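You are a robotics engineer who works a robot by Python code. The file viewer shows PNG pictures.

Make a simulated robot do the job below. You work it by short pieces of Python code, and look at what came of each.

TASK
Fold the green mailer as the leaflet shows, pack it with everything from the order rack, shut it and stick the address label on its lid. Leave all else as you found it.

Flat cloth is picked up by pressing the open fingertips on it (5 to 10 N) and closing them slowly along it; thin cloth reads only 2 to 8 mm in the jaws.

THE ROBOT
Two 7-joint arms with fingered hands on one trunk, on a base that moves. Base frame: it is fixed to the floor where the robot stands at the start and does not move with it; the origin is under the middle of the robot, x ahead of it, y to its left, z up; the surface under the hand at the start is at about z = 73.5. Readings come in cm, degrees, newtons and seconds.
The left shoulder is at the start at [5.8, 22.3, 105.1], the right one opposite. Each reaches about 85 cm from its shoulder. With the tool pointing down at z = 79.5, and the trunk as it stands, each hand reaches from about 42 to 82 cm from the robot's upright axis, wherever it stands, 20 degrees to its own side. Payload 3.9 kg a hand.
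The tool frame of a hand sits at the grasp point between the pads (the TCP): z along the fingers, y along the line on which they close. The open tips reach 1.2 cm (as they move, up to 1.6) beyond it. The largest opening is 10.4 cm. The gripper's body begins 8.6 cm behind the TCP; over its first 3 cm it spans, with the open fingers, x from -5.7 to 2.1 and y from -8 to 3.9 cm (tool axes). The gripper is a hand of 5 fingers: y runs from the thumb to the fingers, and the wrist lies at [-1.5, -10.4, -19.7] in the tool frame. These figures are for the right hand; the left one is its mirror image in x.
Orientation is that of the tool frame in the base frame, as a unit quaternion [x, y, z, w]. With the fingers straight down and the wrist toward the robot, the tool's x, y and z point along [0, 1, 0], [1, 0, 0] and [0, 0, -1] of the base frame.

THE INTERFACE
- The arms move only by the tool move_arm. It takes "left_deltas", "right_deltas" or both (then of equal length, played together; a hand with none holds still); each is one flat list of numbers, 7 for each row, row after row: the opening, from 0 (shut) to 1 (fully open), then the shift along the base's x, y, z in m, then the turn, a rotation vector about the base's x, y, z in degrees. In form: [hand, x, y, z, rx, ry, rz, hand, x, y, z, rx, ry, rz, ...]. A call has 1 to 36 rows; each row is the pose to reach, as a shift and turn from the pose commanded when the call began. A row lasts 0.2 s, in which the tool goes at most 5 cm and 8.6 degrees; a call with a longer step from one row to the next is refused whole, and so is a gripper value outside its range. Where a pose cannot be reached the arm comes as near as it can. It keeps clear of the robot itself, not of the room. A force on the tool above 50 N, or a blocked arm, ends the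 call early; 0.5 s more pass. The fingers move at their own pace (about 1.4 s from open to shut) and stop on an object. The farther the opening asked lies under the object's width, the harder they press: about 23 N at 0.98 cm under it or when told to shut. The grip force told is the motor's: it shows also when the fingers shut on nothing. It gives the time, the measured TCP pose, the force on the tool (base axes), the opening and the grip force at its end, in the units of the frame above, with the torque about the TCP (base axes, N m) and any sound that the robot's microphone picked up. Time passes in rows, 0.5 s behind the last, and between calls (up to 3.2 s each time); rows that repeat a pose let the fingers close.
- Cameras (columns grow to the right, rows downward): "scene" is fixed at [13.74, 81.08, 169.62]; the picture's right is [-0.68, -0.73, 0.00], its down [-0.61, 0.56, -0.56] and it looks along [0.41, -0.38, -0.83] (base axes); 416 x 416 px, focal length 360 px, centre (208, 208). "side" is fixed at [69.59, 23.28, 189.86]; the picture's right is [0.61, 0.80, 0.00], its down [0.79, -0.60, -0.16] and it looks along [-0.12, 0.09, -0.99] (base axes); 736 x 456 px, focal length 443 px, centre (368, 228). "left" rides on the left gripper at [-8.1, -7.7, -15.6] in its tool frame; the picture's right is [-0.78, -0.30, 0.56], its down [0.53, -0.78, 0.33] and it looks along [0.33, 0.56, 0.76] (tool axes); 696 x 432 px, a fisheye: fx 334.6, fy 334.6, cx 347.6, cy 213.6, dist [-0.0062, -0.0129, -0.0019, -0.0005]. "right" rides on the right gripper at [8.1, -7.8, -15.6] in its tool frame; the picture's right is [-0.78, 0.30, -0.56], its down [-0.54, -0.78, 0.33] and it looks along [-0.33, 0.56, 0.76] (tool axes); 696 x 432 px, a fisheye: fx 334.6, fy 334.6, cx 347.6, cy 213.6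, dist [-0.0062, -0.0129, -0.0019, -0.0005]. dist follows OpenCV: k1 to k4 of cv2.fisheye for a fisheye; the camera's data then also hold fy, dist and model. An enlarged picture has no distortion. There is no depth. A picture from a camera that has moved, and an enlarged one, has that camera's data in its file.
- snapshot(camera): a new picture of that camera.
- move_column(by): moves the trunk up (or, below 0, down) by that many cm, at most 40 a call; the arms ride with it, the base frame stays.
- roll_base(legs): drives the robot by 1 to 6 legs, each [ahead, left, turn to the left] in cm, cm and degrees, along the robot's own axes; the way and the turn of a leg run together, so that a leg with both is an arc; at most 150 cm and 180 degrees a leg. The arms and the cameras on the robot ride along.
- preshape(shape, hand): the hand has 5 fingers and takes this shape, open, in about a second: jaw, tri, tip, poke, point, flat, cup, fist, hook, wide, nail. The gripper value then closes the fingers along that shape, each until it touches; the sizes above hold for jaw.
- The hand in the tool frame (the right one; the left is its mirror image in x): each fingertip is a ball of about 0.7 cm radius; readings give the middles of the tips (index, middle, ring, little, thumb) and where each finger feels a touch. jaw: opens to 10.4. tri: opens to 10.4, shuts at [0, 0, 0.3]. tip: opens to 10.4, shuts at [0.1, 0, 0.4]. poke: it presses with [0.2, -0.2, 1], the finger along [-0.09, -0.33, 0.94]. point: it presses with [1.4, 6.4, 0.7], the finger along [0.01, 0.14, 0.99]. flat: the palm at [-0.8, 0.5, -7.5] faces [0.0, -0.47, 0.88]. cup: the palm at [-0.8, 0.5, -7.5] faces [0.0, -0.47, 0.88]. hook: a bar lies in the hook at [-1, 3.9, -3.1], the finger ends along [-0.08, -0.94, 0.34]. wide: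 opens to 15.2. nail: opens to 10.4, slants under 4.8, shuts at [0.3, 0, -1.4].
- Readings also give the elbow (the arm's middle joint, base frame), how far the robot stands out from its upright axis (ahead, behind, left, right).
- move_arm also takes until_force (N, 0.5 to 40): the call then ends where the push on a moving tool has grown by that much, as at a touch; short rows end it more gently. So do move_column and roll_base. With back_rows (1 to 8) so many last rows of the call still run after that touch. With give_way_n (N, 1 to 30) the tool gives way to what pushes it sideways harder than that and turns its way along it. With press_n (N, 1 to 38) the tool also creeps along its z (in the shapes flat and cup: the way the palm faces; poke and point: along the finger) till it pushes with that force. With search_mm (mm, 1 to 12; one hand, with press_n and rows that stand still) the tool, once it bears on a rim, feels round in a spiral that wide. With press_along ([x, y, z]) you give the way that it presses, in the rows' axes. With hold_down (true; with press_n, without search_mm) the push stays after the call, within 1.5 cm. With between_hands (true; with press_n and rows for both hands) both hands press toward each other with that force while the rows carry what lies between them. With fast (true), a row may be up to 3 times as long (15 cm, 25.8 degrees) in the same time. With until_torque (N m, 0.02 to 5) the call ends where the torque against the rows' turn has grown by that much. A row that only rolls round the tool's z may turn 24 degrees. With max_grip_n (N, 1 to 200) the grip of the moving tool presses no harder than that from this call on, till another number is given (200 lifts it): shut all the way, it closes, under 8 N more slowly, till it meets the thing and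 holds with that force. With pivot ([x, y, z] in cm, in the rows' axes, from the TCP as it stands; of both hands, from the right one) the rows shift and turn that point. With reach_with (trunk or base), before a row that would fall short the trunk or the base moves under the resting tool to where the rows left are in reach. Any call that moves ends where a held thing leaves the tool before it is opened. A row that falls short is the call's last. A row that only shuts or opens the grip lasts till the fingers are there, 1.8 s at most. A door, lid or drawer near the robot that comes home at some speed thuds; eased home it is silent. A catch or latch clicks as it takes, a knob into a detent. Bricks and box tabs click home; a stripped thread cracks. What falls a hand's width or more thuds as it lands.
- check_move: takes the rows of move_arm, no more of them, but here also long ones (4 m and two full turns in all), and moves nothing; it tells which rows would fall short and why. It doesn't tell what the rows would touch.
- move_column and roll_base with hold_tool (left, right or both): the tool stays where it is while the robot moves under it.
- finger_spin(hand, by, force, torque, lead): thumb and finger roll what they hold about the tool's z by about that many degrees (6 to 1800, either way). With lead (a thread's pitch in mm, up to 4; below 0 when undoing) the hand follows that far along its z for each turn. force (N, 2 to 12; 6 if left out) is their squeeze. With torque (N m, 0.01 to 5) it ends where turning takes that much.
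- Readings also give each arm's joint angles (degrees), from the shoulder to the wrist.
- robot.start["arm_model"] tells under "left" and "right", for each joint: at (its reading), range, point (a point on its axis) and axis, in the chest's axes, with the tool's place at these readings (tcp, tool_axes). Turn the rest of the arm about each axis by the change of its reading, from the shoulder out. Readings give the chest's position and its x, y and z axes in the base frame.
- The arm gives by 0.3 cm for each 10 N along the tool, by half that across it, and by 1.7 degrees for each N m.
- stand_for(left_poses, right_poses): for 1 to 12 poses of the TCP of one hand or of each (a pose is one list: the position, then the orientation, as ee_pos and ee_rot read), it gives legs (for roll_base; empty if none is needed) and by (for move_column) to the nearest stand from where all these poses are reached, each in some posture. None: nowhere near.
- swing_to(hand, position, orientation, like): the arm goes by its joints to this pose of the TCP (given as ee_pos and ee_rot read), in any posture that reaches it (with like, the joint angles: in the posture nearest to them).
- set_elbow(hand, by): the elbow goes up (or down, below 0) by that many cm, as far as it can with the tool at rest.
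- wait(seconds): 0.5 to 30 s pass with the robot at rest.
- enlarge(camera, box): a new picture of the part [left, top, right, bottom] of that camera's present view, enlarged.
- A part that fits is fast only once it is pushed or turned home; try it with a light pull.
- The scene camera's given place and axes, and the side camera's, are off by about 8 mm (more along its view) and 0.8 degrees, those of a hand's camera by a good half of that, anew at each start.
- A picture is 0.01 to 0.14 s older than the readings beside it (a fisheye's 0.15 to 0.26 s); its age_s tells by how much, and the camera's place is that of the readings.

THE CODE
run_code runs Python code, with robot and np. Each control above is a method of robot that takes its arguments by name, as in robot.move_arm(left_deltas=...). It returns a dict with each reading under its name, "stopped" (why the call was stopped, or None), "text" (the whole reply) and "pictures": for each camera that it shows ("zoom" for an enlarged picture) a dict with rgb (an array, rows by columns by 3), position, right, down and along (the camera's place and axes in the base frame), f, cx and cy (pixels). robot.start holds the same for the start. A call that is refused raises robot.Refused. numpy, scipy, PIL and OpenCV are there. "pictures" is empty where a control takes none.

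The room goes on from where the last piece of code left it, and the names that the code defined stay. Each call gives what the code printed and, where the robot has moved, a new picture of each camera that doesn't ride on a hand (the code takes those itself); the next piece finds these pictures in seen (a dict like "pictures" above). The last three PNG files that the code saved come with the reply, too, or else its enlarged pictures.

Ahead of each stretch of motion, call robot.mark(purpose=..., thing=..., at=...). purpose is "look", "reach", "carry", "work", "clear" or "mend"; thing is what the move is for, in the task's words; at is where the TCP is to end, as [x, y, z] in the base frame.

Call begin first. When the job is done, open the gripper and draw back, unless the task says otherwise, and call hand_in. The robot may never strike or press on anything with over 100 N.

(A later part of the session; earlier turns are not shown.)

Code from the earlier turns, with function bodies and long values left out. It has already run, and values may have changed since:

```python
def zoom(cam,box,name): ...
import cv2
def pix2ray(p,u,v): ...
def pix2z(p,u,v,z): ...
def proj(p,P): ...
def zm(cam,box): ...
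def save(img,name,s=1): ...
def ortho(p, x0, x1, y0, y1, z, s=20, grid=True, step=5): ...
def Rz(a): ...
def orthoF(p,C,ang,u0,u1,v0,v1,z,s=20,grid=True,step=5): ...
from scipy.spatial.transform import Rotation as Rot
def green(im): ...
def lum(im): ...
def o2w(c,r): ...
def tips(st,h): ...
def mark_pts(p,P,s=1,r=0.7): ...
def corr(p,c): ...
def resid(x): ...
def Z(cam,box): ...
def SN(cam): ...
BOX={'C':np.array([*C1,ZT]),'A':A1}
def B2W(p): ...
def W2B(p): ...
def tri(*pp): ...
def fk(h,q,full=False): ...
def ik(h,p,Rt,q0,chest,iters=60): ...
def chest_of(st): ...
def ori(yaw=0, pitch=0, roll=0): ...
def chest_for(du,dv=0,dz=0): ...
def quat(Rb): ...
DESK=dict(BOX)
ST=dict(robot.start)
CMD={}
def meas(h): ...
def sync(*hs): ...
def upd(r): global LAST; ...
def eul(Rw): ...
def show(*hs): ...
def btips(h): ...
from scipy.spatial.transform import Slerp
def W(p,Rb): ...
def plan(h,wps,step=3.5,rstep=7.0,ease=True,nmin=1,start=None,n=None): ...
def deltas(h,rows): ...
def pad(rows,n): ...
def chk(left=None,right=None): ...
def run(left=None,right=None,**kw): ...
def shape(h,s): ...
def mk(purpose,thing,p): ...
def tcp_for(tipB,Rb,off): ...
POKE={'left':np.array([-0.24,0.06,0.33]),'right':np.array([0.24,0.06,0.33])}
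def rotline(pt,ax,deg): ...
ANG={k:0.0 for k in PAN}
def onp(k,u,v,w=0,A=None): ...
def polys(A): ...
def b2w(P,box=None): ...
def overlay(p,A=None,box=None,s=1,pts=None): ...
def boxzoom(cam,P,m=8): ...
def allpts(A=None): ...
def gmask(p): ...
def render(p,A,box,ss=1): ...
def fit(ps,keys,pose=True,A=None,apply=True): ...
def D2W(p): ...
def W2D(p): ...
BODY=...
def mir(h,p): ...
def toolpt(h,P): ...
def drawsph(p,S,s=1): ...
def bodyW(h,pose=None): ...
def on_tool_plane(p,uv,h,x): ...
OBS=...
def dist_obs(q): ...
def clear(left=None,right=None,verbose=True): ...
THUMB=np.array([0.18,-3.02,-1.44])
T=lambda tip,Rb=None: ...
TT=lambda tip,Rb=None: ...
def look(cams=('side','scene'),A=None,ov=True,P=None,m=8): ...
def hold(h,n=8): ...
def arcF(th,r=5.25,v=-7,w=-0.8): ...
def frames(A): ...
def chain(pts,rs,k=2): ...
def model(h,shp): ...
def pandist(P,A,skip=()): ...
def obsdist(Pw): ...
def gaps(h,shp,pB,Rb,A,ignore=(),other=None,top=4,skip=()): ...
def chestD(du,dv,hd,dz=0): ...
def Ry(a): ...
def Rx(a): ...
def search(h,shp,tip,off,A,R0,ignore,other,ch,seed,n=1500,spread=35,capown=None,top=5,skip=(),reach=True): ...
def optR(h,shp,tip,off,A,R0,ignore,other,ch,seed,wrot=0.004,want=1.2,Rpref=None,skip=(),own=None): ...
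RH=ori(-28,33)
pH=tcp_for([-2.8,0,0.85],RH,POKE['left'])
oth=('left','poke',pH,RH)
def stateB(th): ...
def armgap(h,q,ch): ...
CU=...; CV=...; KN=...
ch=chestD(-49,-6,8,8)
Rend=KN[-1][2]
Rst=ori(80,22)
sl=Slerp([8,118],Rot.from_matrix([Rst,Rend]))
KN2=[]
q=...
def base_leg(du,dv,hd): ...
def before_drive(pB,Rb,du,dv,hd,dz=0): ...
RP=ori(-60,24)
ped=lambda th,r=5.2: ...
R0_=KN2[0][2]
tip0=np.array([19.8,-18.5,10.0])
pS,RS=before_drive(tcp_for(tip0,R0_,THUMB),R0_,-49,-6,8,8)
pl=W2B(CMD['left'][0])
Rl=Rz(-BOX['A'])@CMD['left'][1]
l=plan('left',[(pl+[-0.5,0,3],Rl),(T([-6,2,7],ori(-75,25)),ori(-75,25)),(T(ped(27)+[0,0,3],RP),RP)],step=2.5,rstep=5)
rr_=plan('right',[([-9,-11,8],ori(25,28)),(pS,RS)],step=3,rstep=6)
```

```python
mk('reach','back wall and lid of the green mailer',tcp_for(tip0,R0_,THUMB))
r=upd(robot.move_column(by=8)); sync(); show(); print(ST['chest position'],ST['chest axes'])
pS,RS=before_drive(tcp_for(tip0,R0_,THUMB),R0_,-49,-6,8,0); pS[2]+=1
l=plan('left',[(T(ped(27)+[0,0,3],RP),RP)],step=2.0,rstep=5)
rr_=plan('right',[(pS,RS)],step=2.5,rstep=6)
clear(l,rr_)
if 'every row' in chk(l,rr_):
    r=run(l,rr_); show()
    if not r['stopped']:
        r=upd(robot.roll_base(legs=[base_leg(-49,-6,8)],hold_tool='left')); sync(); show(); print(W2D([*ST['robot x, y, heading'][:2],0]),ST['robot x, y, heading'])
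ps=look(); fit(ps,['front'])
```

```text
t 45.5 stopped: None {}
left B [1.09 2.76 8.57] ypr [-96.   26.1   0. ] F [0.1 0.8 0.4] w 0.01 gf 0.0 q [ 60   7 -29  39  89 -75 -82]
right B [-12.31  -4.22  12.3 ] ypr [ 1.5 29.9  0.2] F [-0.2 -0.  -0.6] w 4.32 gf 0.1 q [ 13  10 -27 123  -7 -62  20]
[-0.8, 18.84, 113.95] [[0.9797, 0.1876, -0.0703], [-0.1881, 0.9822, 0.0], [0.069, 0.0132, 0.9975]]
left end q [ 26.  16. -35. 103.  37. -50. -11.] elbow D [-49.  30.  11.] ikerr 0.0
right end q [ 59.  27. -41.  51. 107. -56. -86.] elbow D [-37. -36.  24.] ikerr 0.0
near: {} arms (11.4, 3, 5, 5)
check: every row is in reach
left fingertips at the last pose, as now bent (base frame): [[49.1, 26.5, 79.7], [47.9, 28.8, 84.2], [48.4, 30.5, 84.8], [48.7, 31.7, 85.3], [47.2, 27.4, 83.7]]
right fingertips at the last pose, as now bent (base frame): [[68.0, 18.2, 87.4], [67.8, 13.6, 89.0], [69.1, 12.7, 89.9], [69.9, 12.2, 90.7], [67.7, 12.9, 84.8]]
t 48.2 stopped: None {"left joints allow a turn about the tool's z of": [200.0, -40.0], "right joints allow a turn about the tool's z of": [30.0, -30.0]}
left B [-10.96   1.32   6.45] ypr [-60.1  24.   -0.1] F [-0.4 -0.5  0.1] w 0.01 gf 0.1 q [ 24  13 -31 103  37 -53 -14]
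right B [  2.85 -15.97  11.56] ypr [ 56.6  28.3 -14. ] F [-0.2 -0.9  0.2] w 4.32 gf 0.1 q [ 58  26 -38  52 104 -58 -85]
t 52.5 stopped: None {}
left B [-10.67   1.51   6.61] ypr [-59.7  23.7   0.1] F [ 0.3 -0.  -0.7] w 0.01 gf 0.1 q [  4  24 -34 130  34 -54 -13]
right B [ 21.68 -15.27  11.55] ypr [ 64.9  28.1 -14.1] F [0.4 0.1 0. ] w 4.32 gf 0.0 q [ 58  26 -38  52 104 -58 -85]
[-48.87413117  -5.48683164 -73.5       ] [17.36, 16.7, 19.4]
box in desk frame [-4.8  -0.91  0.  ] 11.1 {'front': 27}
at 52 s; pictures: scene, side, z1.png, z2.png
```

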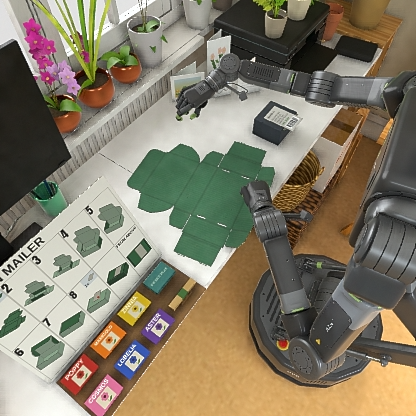

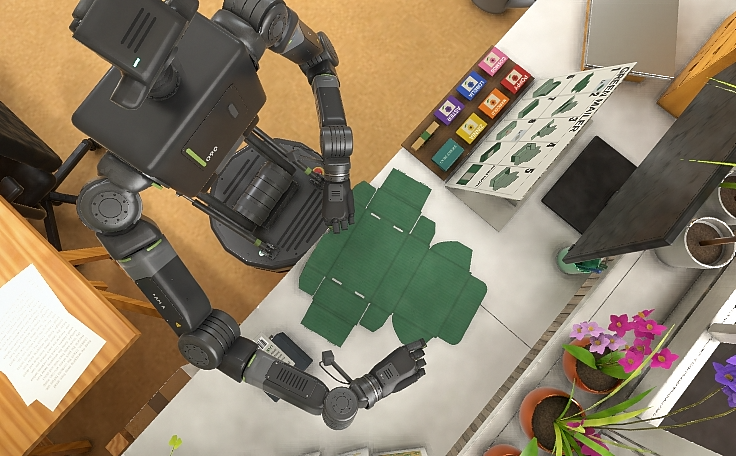

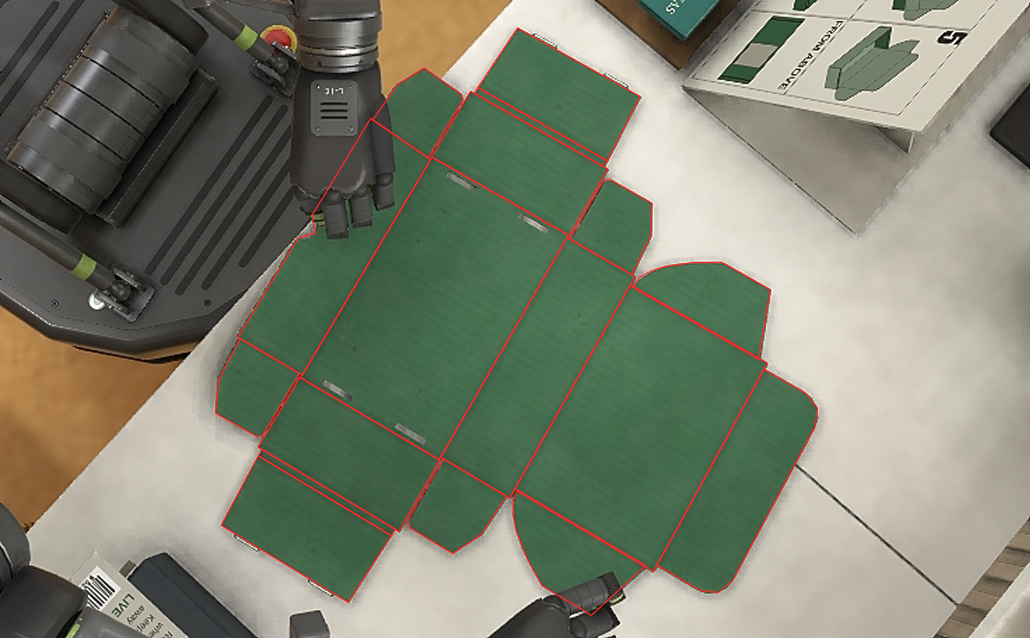

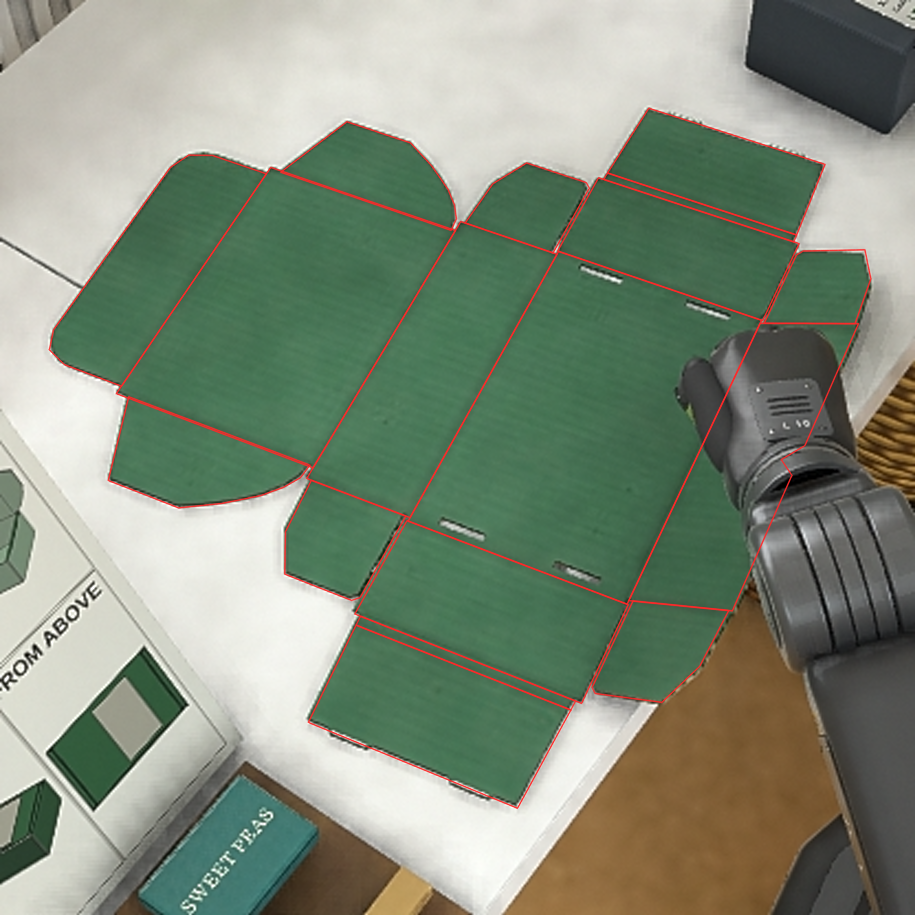

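```python
ped=lambda th,r=5.0:onp('front',-6.68-r,2.3,0.8,{'front':th})
mk('work','front wall of the green mailer: tip the lid up',T(ped(11),RP))
l=plan('left',[(T(ped(27)+[0,0,0.6],RP),RP),(T(ped(20),RP),RP),(T(ped(11.5),RP),RP)],step=0.7)
rr_=plan('right',[(tcp_for([20,-19,6],R0_,THUMB),R0_)],n=len(l))
clear(l,rr_)
r=run(l,rr_); show()
A_=dict(ANG,front=20,tiltF=8,back=-2)
ps=[boxzoom('side',allpts(A_)),boxzoom('scene',allpts(A_)),Z('right',[0,100,480,432])]
B_,bx=fit(ps[:2],['front','tiltF','back'],A=A_,apply=False)
for i,(p_,s_) in enumerate(zip(ps,(1.4,2.2,1.4))): save(overlay(p_,B_,bx,s=s_),'z%d.png'%(i+1))
print(onp('wingR',CU,CV,0,B_))
```

```text
left end q [  1.  28. -35. 124.  37. -44. -18.] elbow D [-51.  31.  11.] ikerr 0.0
right end q [ 55.  22. -33.  42. 102. -59. -95.] elbow D [-16. -35.  22.] ikerr 0.0
near: {} arms (29.4, 0, 6, 8)
t 54.7 stopped: None {'left_touch': [[-0.29, -0.33, 0.79], None, None, None, None], "left joints allow a turn about the tool's z of": [280.0, -40.0], "right joints allow a turn about the tool's z of": [30.0, -20.0]}
left B [-11.25   2.63   2.27] ypr [-60.   24.4  -0.1] F [0.6 0.3 1.7] w 0.01 gf 0.1 q [  0  27 -34 124  37 -44 -18]
right B [ 21.6  -15.98   6.12] ypr [ 64.7  28.3 -13.9] F [-0.1 -0.3 -0.1] w 4.32 gf 0.0 q [ 56  23 -35  43 105 -58 -95]
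box in desk frame [-4.86 -0.91  0.  ] 11.3 {'front': 26, 'tiltF': 1, 'back': -3}
[ 21.2903931  -13.9          0.13440915]
at 55 s; pictures: scene, side, z1.png, z2.png, z3.png
```

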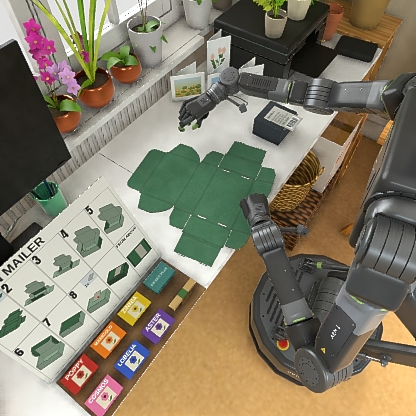

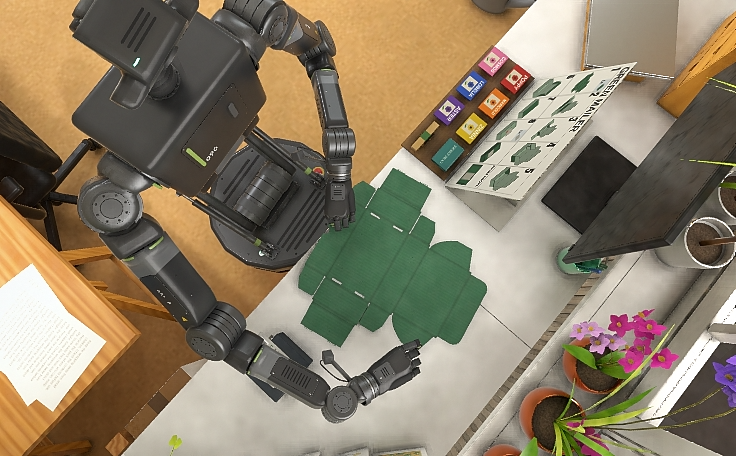

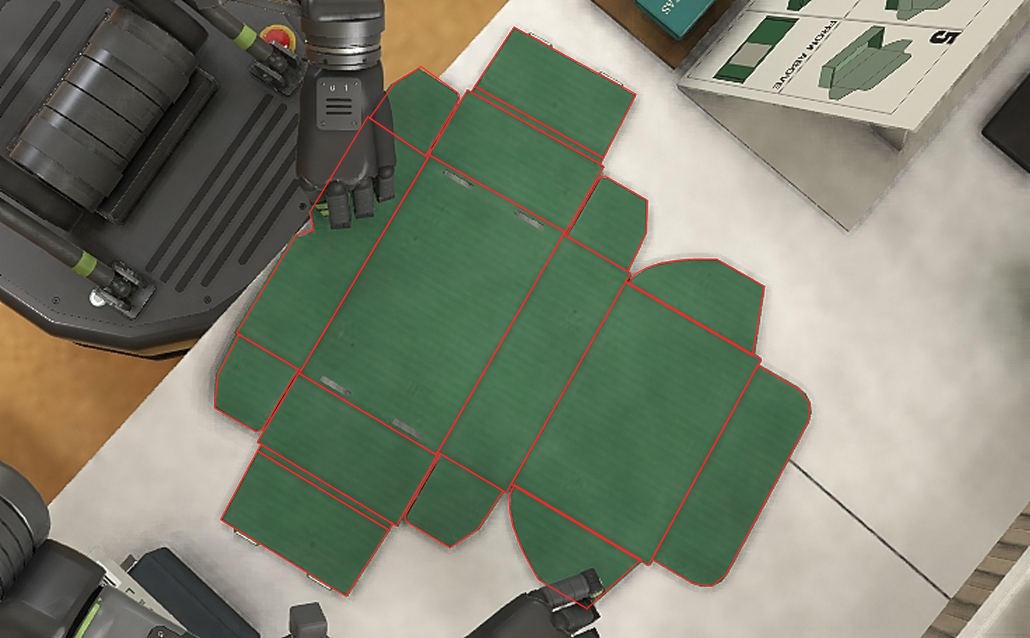

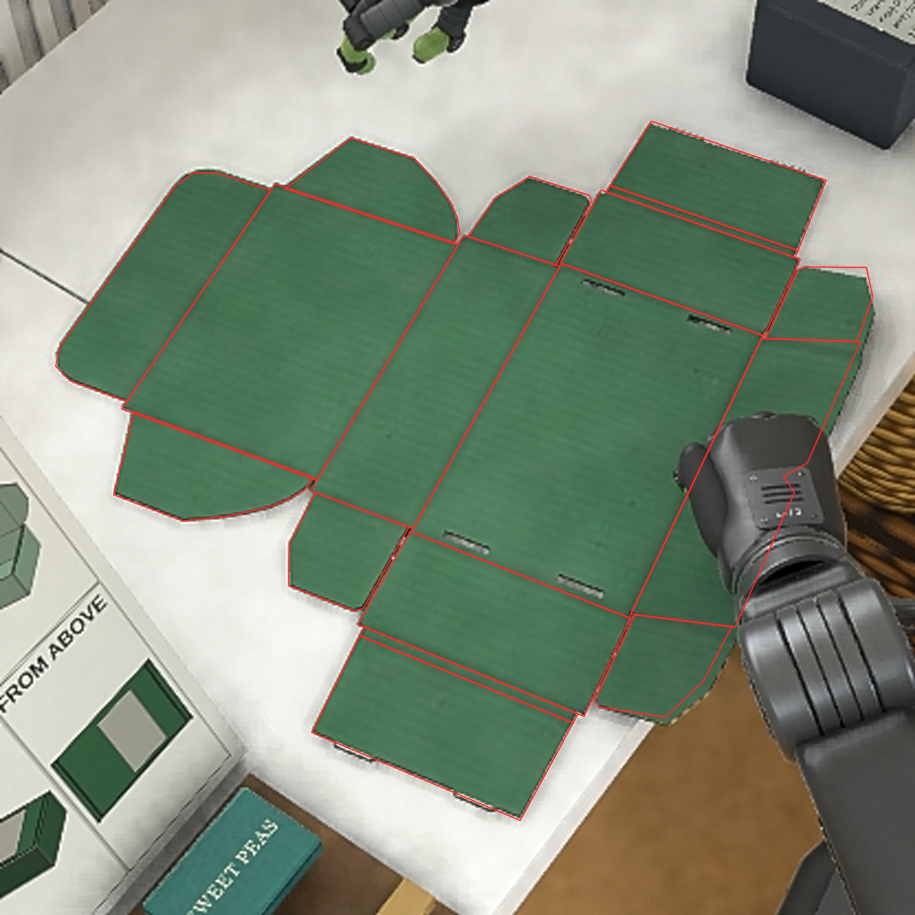

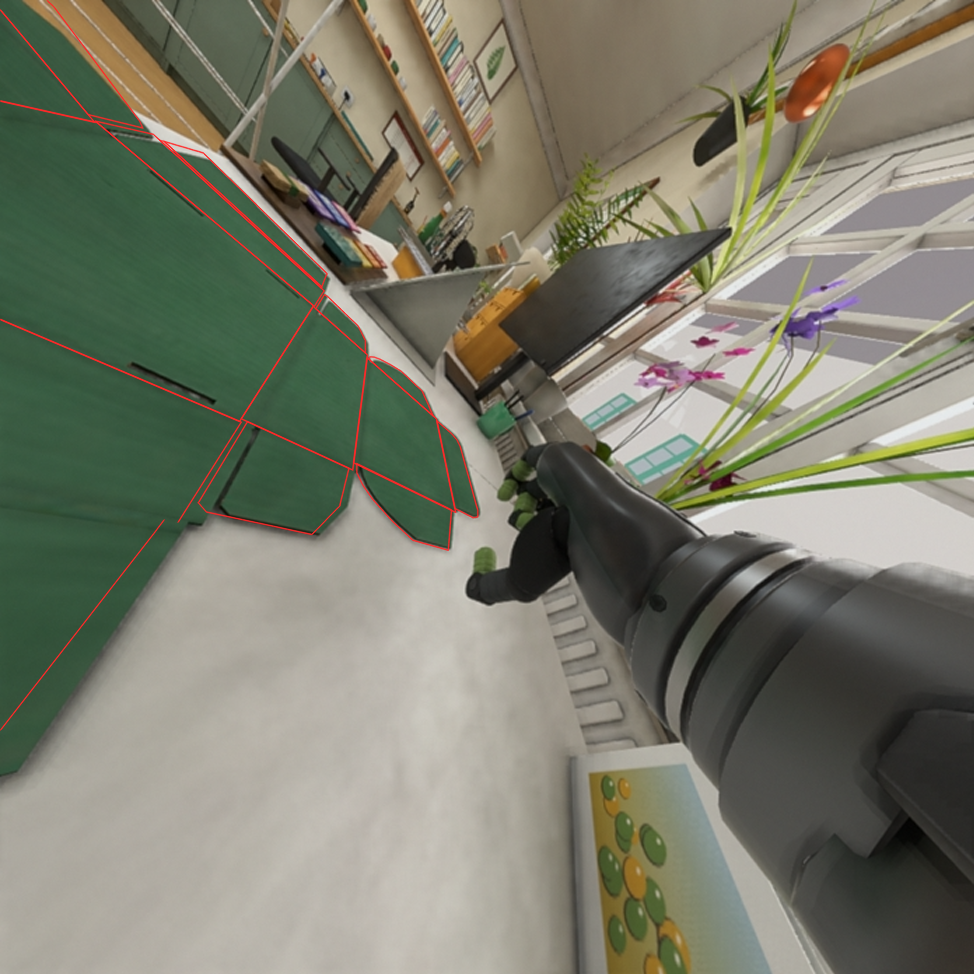

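```python
mk('work','front wall of the green mailer: tip the lid up',T(ped(0.5),RP))
r=run(plan('left',[(T(ped(0.5),RP),RP)],step=0.35)); show('left'); print(btips('left')[0])
A_=dict(ANG,front=10,tiltF=7,back=-4,lid=-2)
ps=[boxzoom('side',allpts(A_)),boxzoom('scene',allpts(A_)),Z('right',[60,200,400,432])]
B_,bx=fit(ps,['front','tiltF','back','lid'],A=A_,apply=False)
for i,(p_,s_) in enumerate(zip(ps,(1.4,2.2,1.4))): save(overlay(p_,B_,bx,s=s_),'z%d.png'%(i+1))
print(onp('wingR',CU,CV,0,B_),onp('back',13.2,-10,0,B_))
```

```text
t 56.1 stopped: None {'left_touch': [[-0.33, 0.07, 1.0], None, None, None, None], "left joints allow a turn about the tool's z of": [280.0, -40.0]}
left B [-11.72   2.58   1.18] ypr [-59.9  24.3  -0.1] F [-0.7  0.5  1.8] w 0.01 gf 0.1 q [ -1  28 -35 123  37 -43 -19]
[-11.82942002   2.27108171   0.89000436]
box in desk frame [-7.7   0.13  0.  ] 13.1 {'front': 28, 'tiltF': 33, 'back': -33, 'lid': 11}
[ 18.96328368 -13.9          8.82532401] [ 11.01086565 -10.           7.29124569]
at 56 s; pictures: scene, side, z1.png, z2.png, z3.png
```

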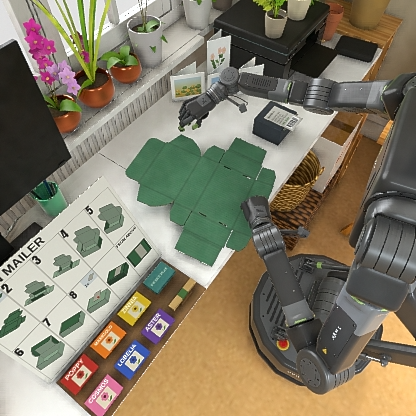

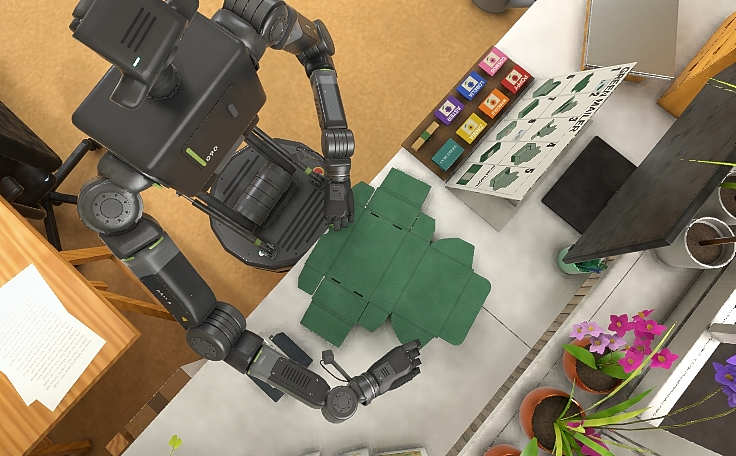

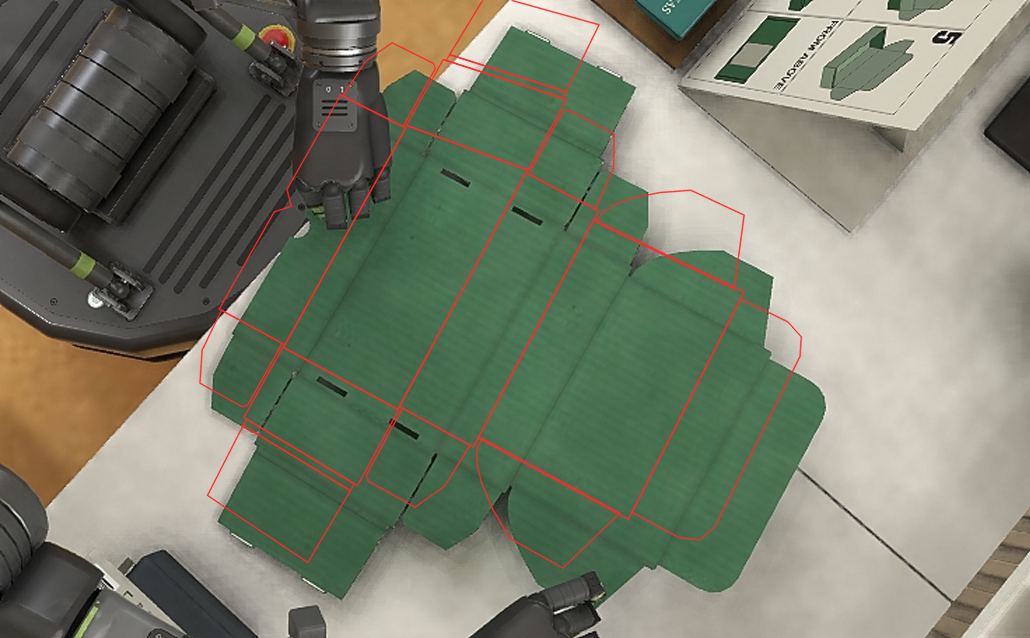

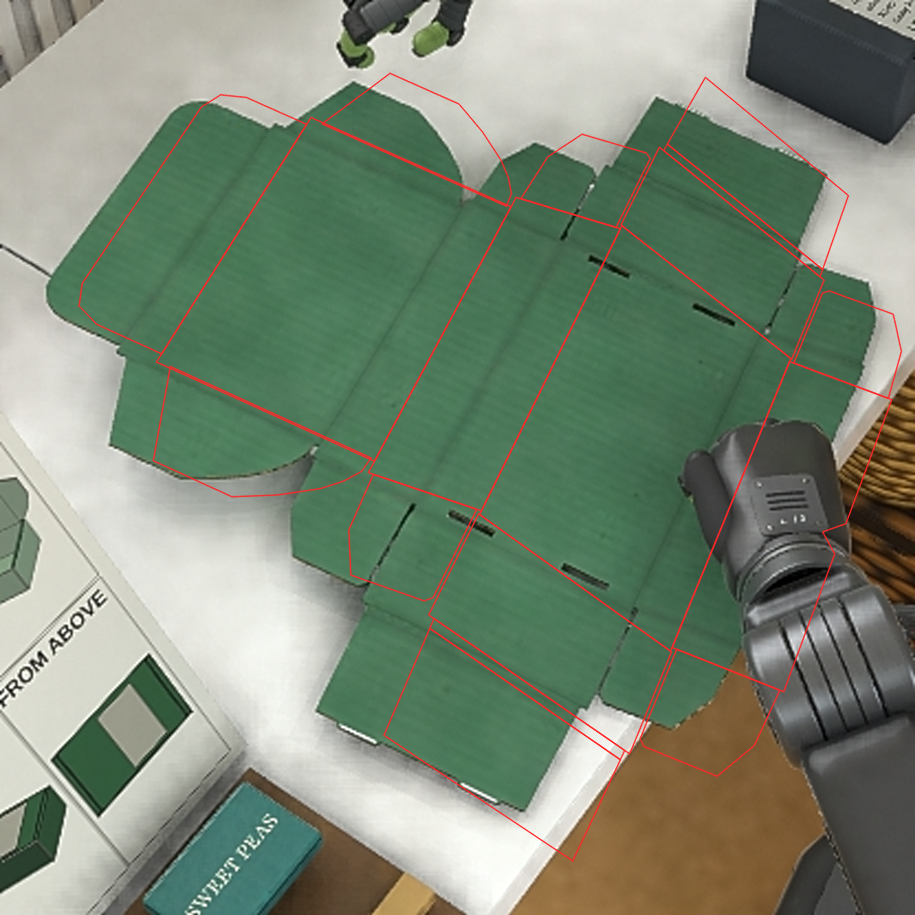

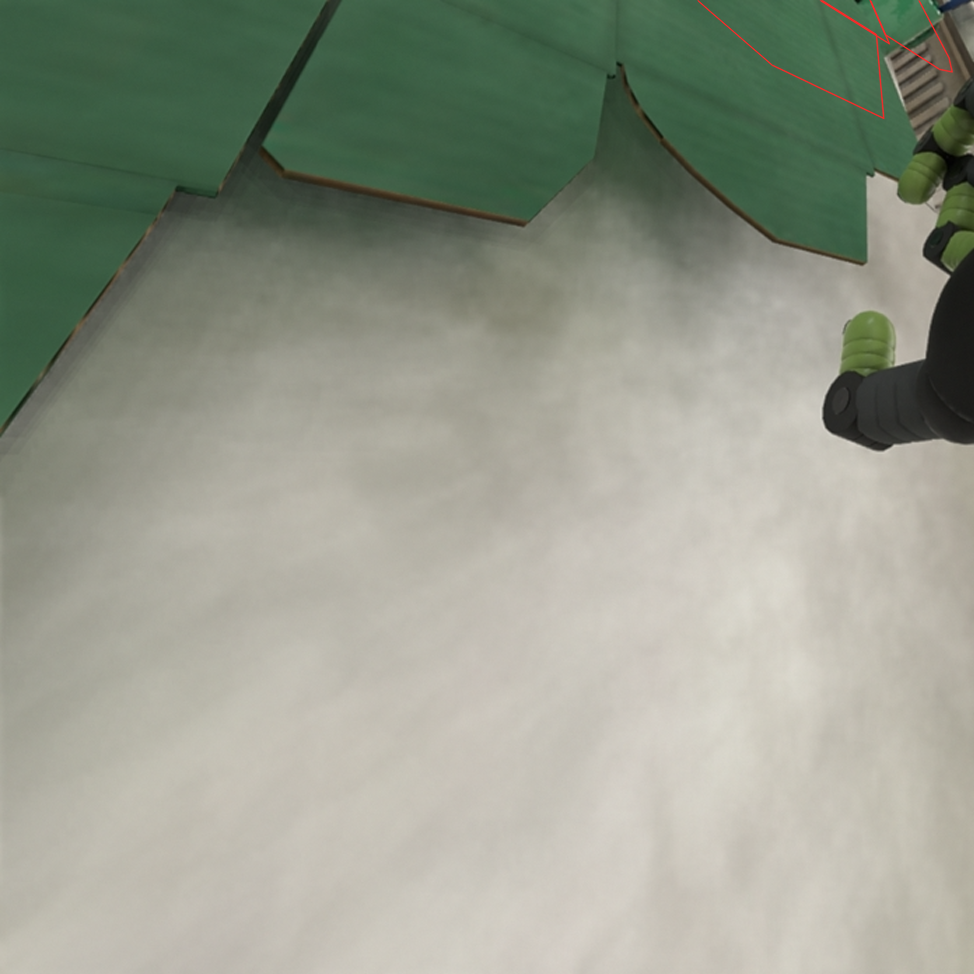

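```python
def clipfront(P,p,near=2.0):
    d=(P-p['position'])@p['along']-near; out=[]
    for i in range(len(P)):
        j=(i+1)%len(P)
        if d[i]>0: out.append(P[i])
        if d[i]*d[j]<0: out.append(P[i]+(P[j]-P[i])*d[i]/(d[i]-d[j]))
    return np.array(out)
def render(p,A,box,ss=1):
    h,w=p['rgb'].shape[:2]; m=np.zeros((h,w),np.uint8)
    for k,P in polys(A).items():
        Q=clipfront(b2w(P,box),p)
        if len(Q)<3: continue
        cv2.fillPoly(m,[(np.clip(proj(p,Q)-0.5,-30000,30000)*16).astype(np.int32)],255,cv2.LINE_AA,4)
    return m.astype(np.float32)/255
A_=dict(ANG,front=14,tiltF=11,back=-2,lid=-1)
B_,bx=fit(ps[:2],['front','tiltF','back','lid'],A=A_,apply=False)
for i,(p_,s_) in enumerate(zip(ps,(1.4,2.2,1.4))): save(overlay(p_,B_,bx,s=s_),'z%d.png'%(i+1))
print(onp('wingR',CU,CV,0,B_),onp('back',13.2,-10,0,B_))
P,e=tri((ps[1],(353/2.2,82/2.2)),(ps[2],(865/1.4,262/1.4))); print('wing corner',W2B(P),e)
```

```text
box in desk frame [-4.92 -1.02  0.  ] 11.5 {'front': 18, 'tiltF': 10, 'back': -1, 'lid': -2}
[ 20.92734663 -13.9          4.50832113] [ 12.89463123 -10.           3.46664335]
wing corner [ 23.00924144 -15.15258255   5.01860079] 0.013938052236512606
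at 56 s; pictures: z1.png, z2.png, z3.png
```

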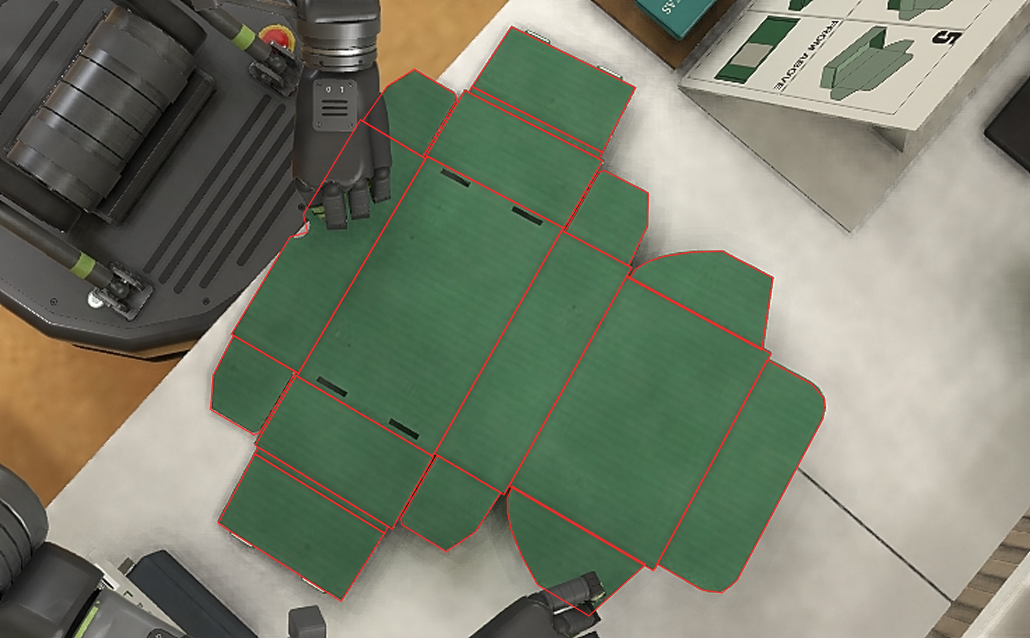

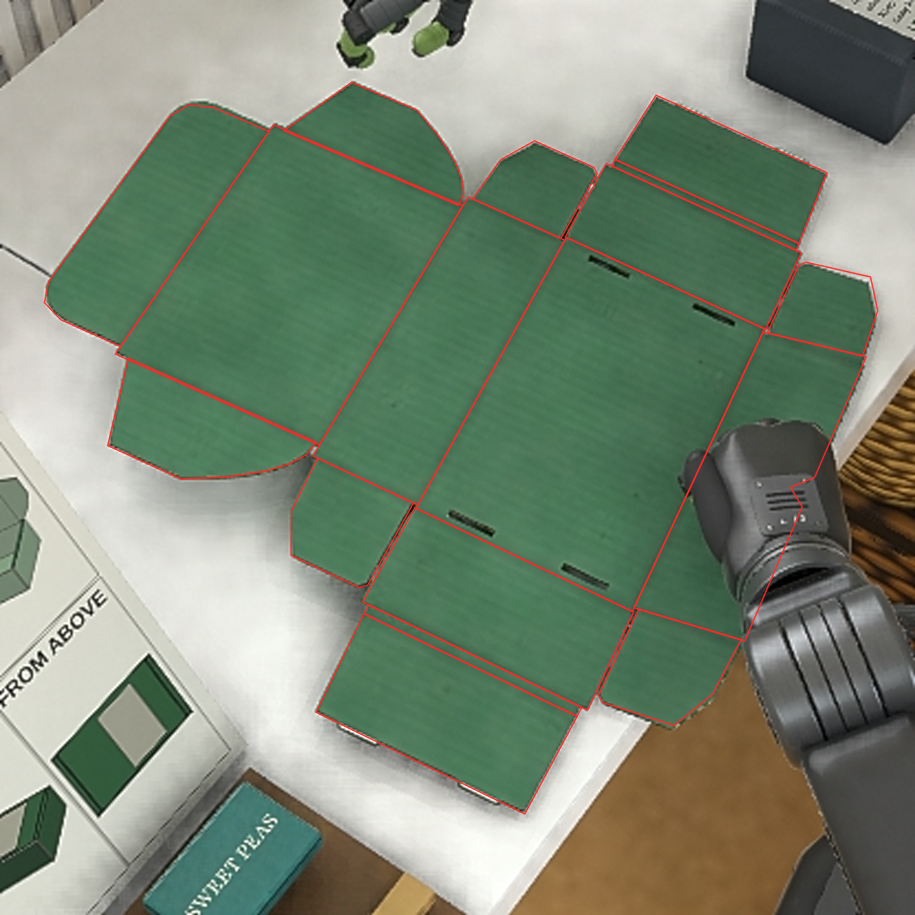

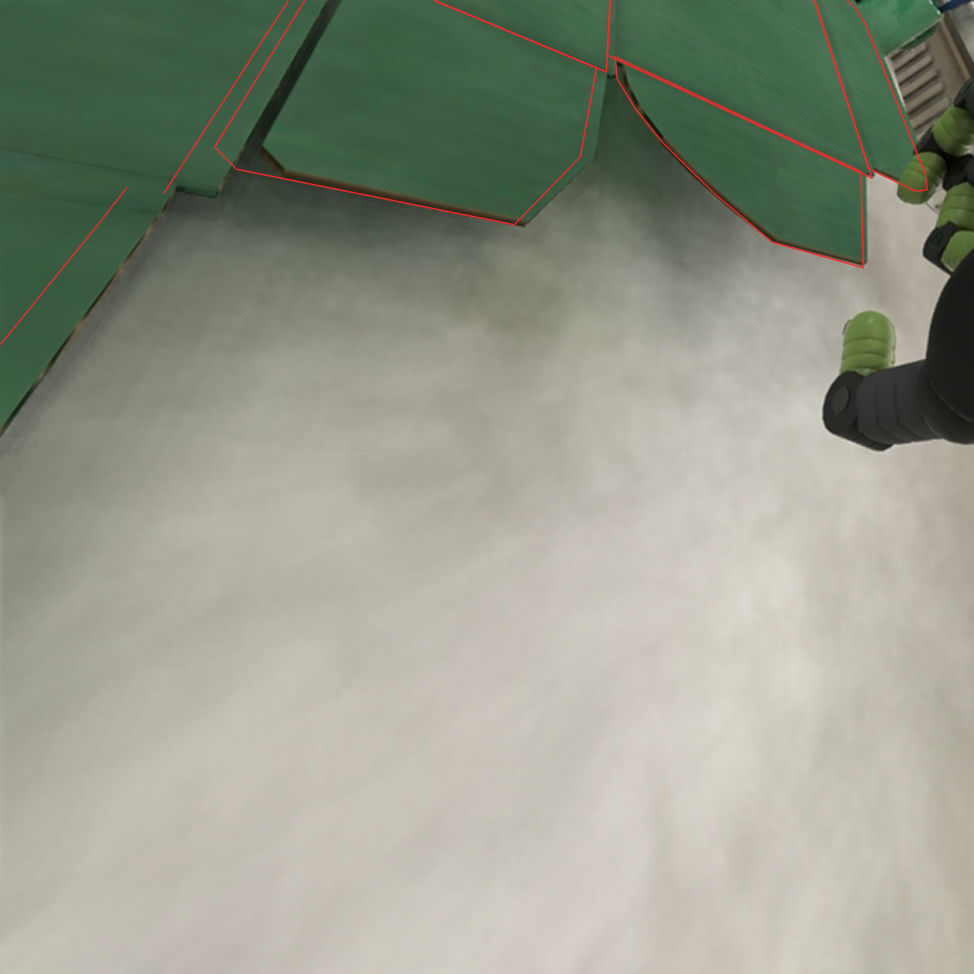

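```python
BOX.update(bx); At=dict(B_)
Ra=ori(68,35)
tipA=onp('wingR',CU,CV,-1.15,At); print(tipA)
rr_=plan('right',[(tcp_for(tipA+[-1.2,-4.2,0.1],Ra,THUMB),Ra),(tcp_for(tipA,Ra,THUMB),Ra)],step=1.0,rstep=3)
for p_,R_,g_ in rr_: print(gaps('right','nail',W2B(p_),Rz(-BOX['A'])@R_,At,top=2))
clear(None,rr_)
RH=ori(-24,33); HT=np.array([-2.2,0,0.85]); pH=tcp_for(HT,RH,POKE['left']); oth=('left','poke',pH,RH)
print(gaps('left','poke',pH,RH,stateB(120),('i6','i5','i4'),top=4))
l=plan('left',[(T(ped(16)+[0,0,0.3],RP),RP),(T(ped(27)+[0.8,0,1.2],RP),ori(-55,25)),(T([-5,0.7,4.6],ori(-35,30)),ori(-35,30)),(T(HT+[0,0,1.6],RH),RH),(T(HT+[0,0,0.15],RH),RH)],step=1.2,rstep=5)
chk(l,rr_)
```

```text
[ 21.07502027 -13.9          3.36784207]
[(2.92, 'wingR', 'i6'), (4.22, 'desk', 't4')]
[(2.5, 'wingR', 'i6'), (3.67, 'desk', 't4')]
[(2.08, 'wingR', 'i6'), (3.12, 'desk', 't4')]
[(1.72, 'wingR', 'i6'), (2.63, 'desk', 't4')]
[(1.45, 'wingR', 'i6'), (2.25, 'desk', 't4')]
[(1.29, 'wingR', 'i6'), (1.98, 'desk', 't4')]
[(1.24, 'wingR', 'i6'), (1.87, 'desk', 't4')]
[(1.19, 'wingR', 'i6'), (1.83, 'desk', 't4')]
[(0.76, 'wingR', 't6'), (1.81, 'desk', 't4')]
[(0.28, 'wingR', 't6'), (1.51, 'lid', 'i6')]
[(0.33, 'wingR', 't6'), (1.05, 'lid', 'i6')]
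[(-0.14, 'wingR', 't3'), (1.01, 'lid', 'i6')]
left end q [  0.  28. -36. 123.  37. -42. -18.] elbow D [-52.  31.  11.] ikerr 0.0
right end q [  76.    5.  -17.    4.   98.  -74. -117.] elbow D [-11. -25.  32.] ikerr 10.9
near: {('right', 'cards'): (3.9, 11, 0)} arms (25.1, 10, 5, 10)
[(0.81, 'front', 't2'), (1.58, 'lid', 'l0'), (1.6, 'floor', 't4'), (1.8, 'desk', 't4')]
check: right hand would fall short: row 5, 6, 7, 8, 9, 10, 11, 12, 13, 14 (row 5: the arm is stretched; short by 0.3 cm and 2.0 degrees; the last pose is in reach with the trunk moved by -10.0 cm; with reach_with the robot looks for a place from which the rows are in reach)
left fingertips at the last pose, as now bent (base frame): [[57.6, 28.8, 74.5], [54.5, 29.9, 78.4], [53.8, 31.6, 78.9], [53.3, 32.8, 79.3], [54.8, 28.4, 77.9]]
right fingertips at the last pose, as now bent (base frame): [[84.4, 29.7, 80.2], [85.4, 25.1, 81.0], [87.0, 24.4, 81.5], [88.1, 23.9, 82.0], [84.4, 24.8, 76.9]]
at 56 s; pictures: scene, side
```

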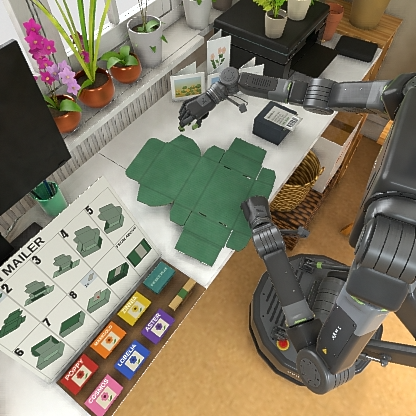

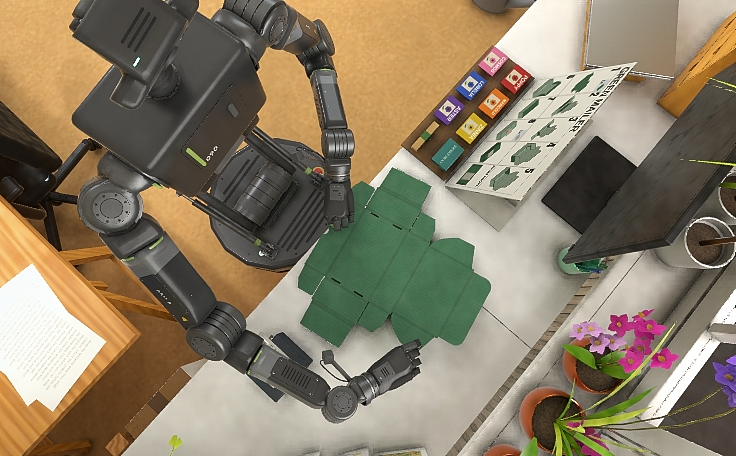

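```python
ch=chest_of(ST); CU,CV=20.8,-13.95
tipA=onp('wingR',CU,CV,-1.1,At); q=np.array(ST['right_joint angles'])
Ra,pa,q=optR('right','nail',tipA,THUMB,At,ori(63,32,-18),('t6','t5','t4'),oth,ch,q,want=0.9,wrot=0.006); print(eul(Rz(BOX['A'])@Ra),armgap('right',q,ch))
KN3=[]
for (th,pB,Rb0) in KN2[1:]:
    A=stateB(th)
    if th==25: Rb0=Slerp([0,1],Rot.from_matrix([Ra,KN2[2][2]]))(0.5).as_matrix()
    Rb,pB,q=optR('right','nail',onp('wingR',CU,CV,-0.8,A),THUMB,A,Rb0,('t6','t5','t4','t3'),oth,ch,q,want=0.9,wrot=0.006); KN3.append((th,pB,Rb)); print('      ',th,armgap('right',q,ch))
rr_=plan('right',[(tcp_for(tipA+[-1.0,-4.2,0.1],Ra,THUMB),Ra),(pa,Ra)],step=1.0,rstep=3)
arc=plan('right',[(k[1],k[2]) for k in KN3],step=1.3,rstep=5,start=rr_[-1])
print(len(arc)); chk(None,rr_+arc); print([gaps('right','nail',W2B(p_),Rz(-BOX['A'])@R_,At,top=1) for p_,R_,g_ in rr_])
```

```text
y [0.13 0.77 0.63] z [ 0.67  0.4  -0.63] rot 15.0 [(-0.07, 'wingR', 't3'), (1.27, 'innerR', 'b8'), (1.55, 'lid', 'i6')] [44, 16, -23, 46, 114, -50, -123] 0.0 elb [-20. -32.  17.]
[ 55.73086331  44.93485835 -27.67689543] [(-0.3, 'disp'), (6.0, 'desk')]
   y [-0.14  0.9   0.4 ] z [ 0.57  0.41 -0.71] rot 0.0 [(1.36, 'wingR', 't2'), (1.42, 'lid', 'i6'), (3.69, 'tuck', 'l2')] [50, 22, -32, 53, 106, -62, -117] 0.0 elb [-18. -35.  20.]
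       25 [(5.8, 'disp'), (10.4, 'cards')]
   y [-0.41  0.9   0.16] z [ 0.48  0.36 -0.8 ] rot 0.0 [(1.11, 'wingR', 'l4'), (1.53, 'lid', 'i6'), (2.14, 'tuck', 'l3')] [56, 26, -40, 62, 99, -74, -115] 0.0 elb [-16. -37.  23.]
       45 [(9.0, 'disp'), (13.6, 'cards')]
   y [-0.6   0.8  -0.05] z [ 0.63  0.43 -0.65] rot 0.0 [(0.93, 'wingR', 't2'), (2.1, 'lid', 'l4'), (2.58, 'tuck', 'l3')] [48, 35, -38, 82, 99, -71, -126] 0.0 elb [-20. -42.  22.]
       65 [(9.2, 'disp'), (15.2, 'desk')]
   y [-0.7   0.67 -0.23] z [ 0.69  0.56 -0.46] rot 0.0 [(0.93, 'wingR', 't2'), (2.51, 'lid', 'l4'), (3.05, 'tuck', 'l3')] [38, 41, -33, 95, 102, -69, -144] 0.0 elb [-24. -46.  20.]
       85 [(9.3, 'disp'), (14.8, 'desk')]
   y [-0.72  0.57 -0.38] z [ 0.69  0.61 -0.38] rot 0.0 [(0.91, 'wingR', 't2'), (2.47, 'lid', 'l4'), (3.0, 'tuck', 'l4')] [31, 46, -32, 104, 100, -67, -153] 0.0 elb [-27. -48.  20.]
       100 [(9.9, 'disp'), (15.8, 'desk')]
   y [-0.69  0.48 -0.54] z [ 0.7   0.63 -0.33] rot 2.0 [(0.92, 'wingR', 'l4'), (2.1, 'lid', 'l4'), (2.51, 'disp', 'b8')] [22, 51, -31, 112, 94, -61, -161] 0.0 elb [-31. -51.  20.]
       118 [(9.5, 'disp'), (17.1, 'desk')]
26
check: every row is in reach
right fingertips at the last pose, as now bent (base frame): [[59.0, 17.3, 82.1], [60.0, 14.4, 85.8], [59.2, 14.5, 87.4], [58.6, 14.4, 88.5], [63.8, 16.2, 85.3]]
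[[(3.01, 'wingR', 'i6')], [(2.75, 'wingR', 'i6')], [(2.49, 'wingR', 'i6')], [(2.26, 'wingR', 'i6')], [(2.06, 'wingR', 'i6')], [(1.81, 'desk', 't4')], [(1.46, 'desk', 't4')], [(1.22, 'desk', 't4')], [(1.18, 'desk', 't4')], [(0.92, 'wingR', 't6')], [(0.27, 'wingR', 't6')], [(0.28, 'wingR', 't6')], [(-0.07, 'wingR', 't3')]]
at 56 s; pictures: scene, side
```

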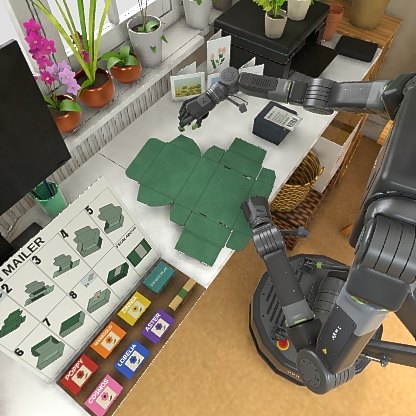

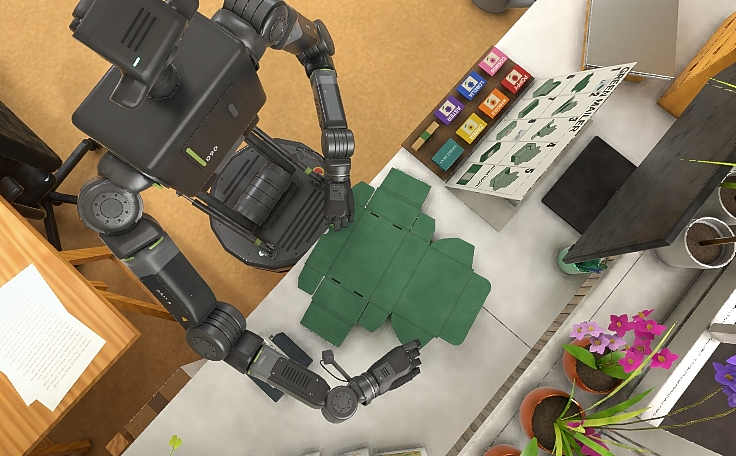

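```python
for ypr in [(65,28,-14),(66,30,-20),(68,31,-24),(70,30,-28)]:
    Ra=ori(*ypr); tipA=onp('wingR',CU,CV,-1.0,At); pa=tcp_for(tipA,Ra,THUMB)
    q,ep,er,pts=ik('right',*W(pa,Ra),ST['right_joint angles'],ch)
    print(ypr,q.round(),round(ep,2),armgap('right',q,ch),gaps('right','nail',pa,Ra,At,('t6','t5'),top=3))
```

```text
(65, 28, -14) [ 56.  17. -36.  38. 103. -55. -98.] 0.0 [(5.5, 'disp'), (8.3, 'cards')] [(-0.35, 'wingR', 't3'), (0.54, 'lid', 'i6'), (1.97, 'desk', 't4')]
(66, 30, -20) [  53.   17.  -34.   42.  104.  -53. -104.] 0.0 [(4.5, 'disp'), (9.1, 'cards')] [(-0.36, 'wingR', 't3'), (0.69, 'lid', 'i6'), (1.82, 'desk', 't4')]
(68, 31, -24) [  52.   17.  -33.   42.  106.  -54. -110.] 0.0 [(4.0, 'disp'), (9.2, 'cards')] [(-0.31, 'wingR', 't3'), (0.75, 'lid', 'i6'), (1.74, 'desk', 't4')]
(70, 30, -28) [  51.   18.  -33.   44.  105.  -54. -113.] 0.0 [(3.9, 'disp'), (9.6, 'cards')] [(-0.29, 'wingR', 't3'), (0.63, 'lid', 'i6'), (1.74, 'desk', 't4')]
at 56 s; pictures: none, as the robot has not moved
```

```python
CV=-14.1; Ra=ori(67,30,-21); tipA=onp('wingR',CU,CV,-1.0,At); pa=tcp_for(tipA,Ra,THUMB)
rr_=plan('right',[(tcp_for(tipA+[-0.8,-3.6,0.0],Ra,THUMB),Ra),(pa,Ra)],step=1.0,rstep=3)
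if 'every row' in chk(None,rr_):
    mk('reach','lid wing of the green mailer',pa); r=run(None,rr_); show('right'); print(btips('right')[[0,4]])
    save(Z('right',[260,220,440,380])['rgb'],'z3.png',1.2)
    mk('reach','floor of the green mailer',pH)
    r=run(l); r=run(left=[(*CMD['left'],1)]*5,press_n=15,press_along=[0,0,-1]); show(); print(btips('left')[0])
    ANG.update(back=10,lid=5,wingR=5,front=25)
    ps=[boxzoom('side',allpts()),boxzoom('scene',allpts())]; fit(ps,['front','back','lid','wingR'])
    for i,(p_,s_) in enumerate(zip(ps,(1.4,2.2))): save(overlay(p_,s=s_),'z%d.png'%(i+1))
    save(Z('right',[260,220,440,380])['rgb'],'z3.png',1.2)
```

```text
check: every row is in reach
right fingertips at the last pose, as now bent (base frame): [[83.0, 29.6, 79.7], [83.5, 25.1, 81.2], [84.8, 24.4, 82.2], [85.6, 24.0, 83.2], [84.0, 24.4, 77.0]]
t 58.3 stopped: None {'left_touch': [[-0.39, 0.02, 1.02], None, None, None, None], "right joints allow a turn about the tool's z of": [40.0, -20.0]}
right B [ 21.89 -10.94   3.77] ypr [ 67.1  29.9 -20.8] F [ 0.3 -0.2 -0.4] w 4.32 gf 0.1 q [  53   18  -34   42  104  -54 -105]
[[ 21.66341291  -8.94275834   6.16431497]
 [ 20.56109809 -14.05561871   3.58333436]]
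t 63.1 stopped: None {'left_mean force': [-1.03, -0.01, 9.85], 'left_touch': [[-0.48, 0.4, 0.98], None, None, None, None], 'right_mean force': [-0.46, 0.13, -1.78], 'right_touch': [None, None, None, None, [0.12, -2.63, -2.11]], "left joints allow a turn about the tool's z of": [300.0, 0.0]}
left B [-2.37  0.3   1.03] ypr [-24.1  34.   -0.2] F [-1.8  1.7 13.9] w 0.01 gf 0.1 q [ -7   4 -33 112 -23 -32  22]
right B [ 21.77 -10.97   3.64] ypr [ 67.1  30.  -20.9] F [-0.1  0.6 -2.4] w 4.32 gf 0.0 q [  53   17  -34   42  104  -54 -105]
[-2.17828232  0.01647441  0.84382981]
box in desk frame [-5.02 -0.97  0.  ] 11.4 {'front': 21, 'back': 9, 'lid': 7, 'wingR': 10}
at 63 s; pictures: scene, side, z1.png, z2.png, z3.png
```

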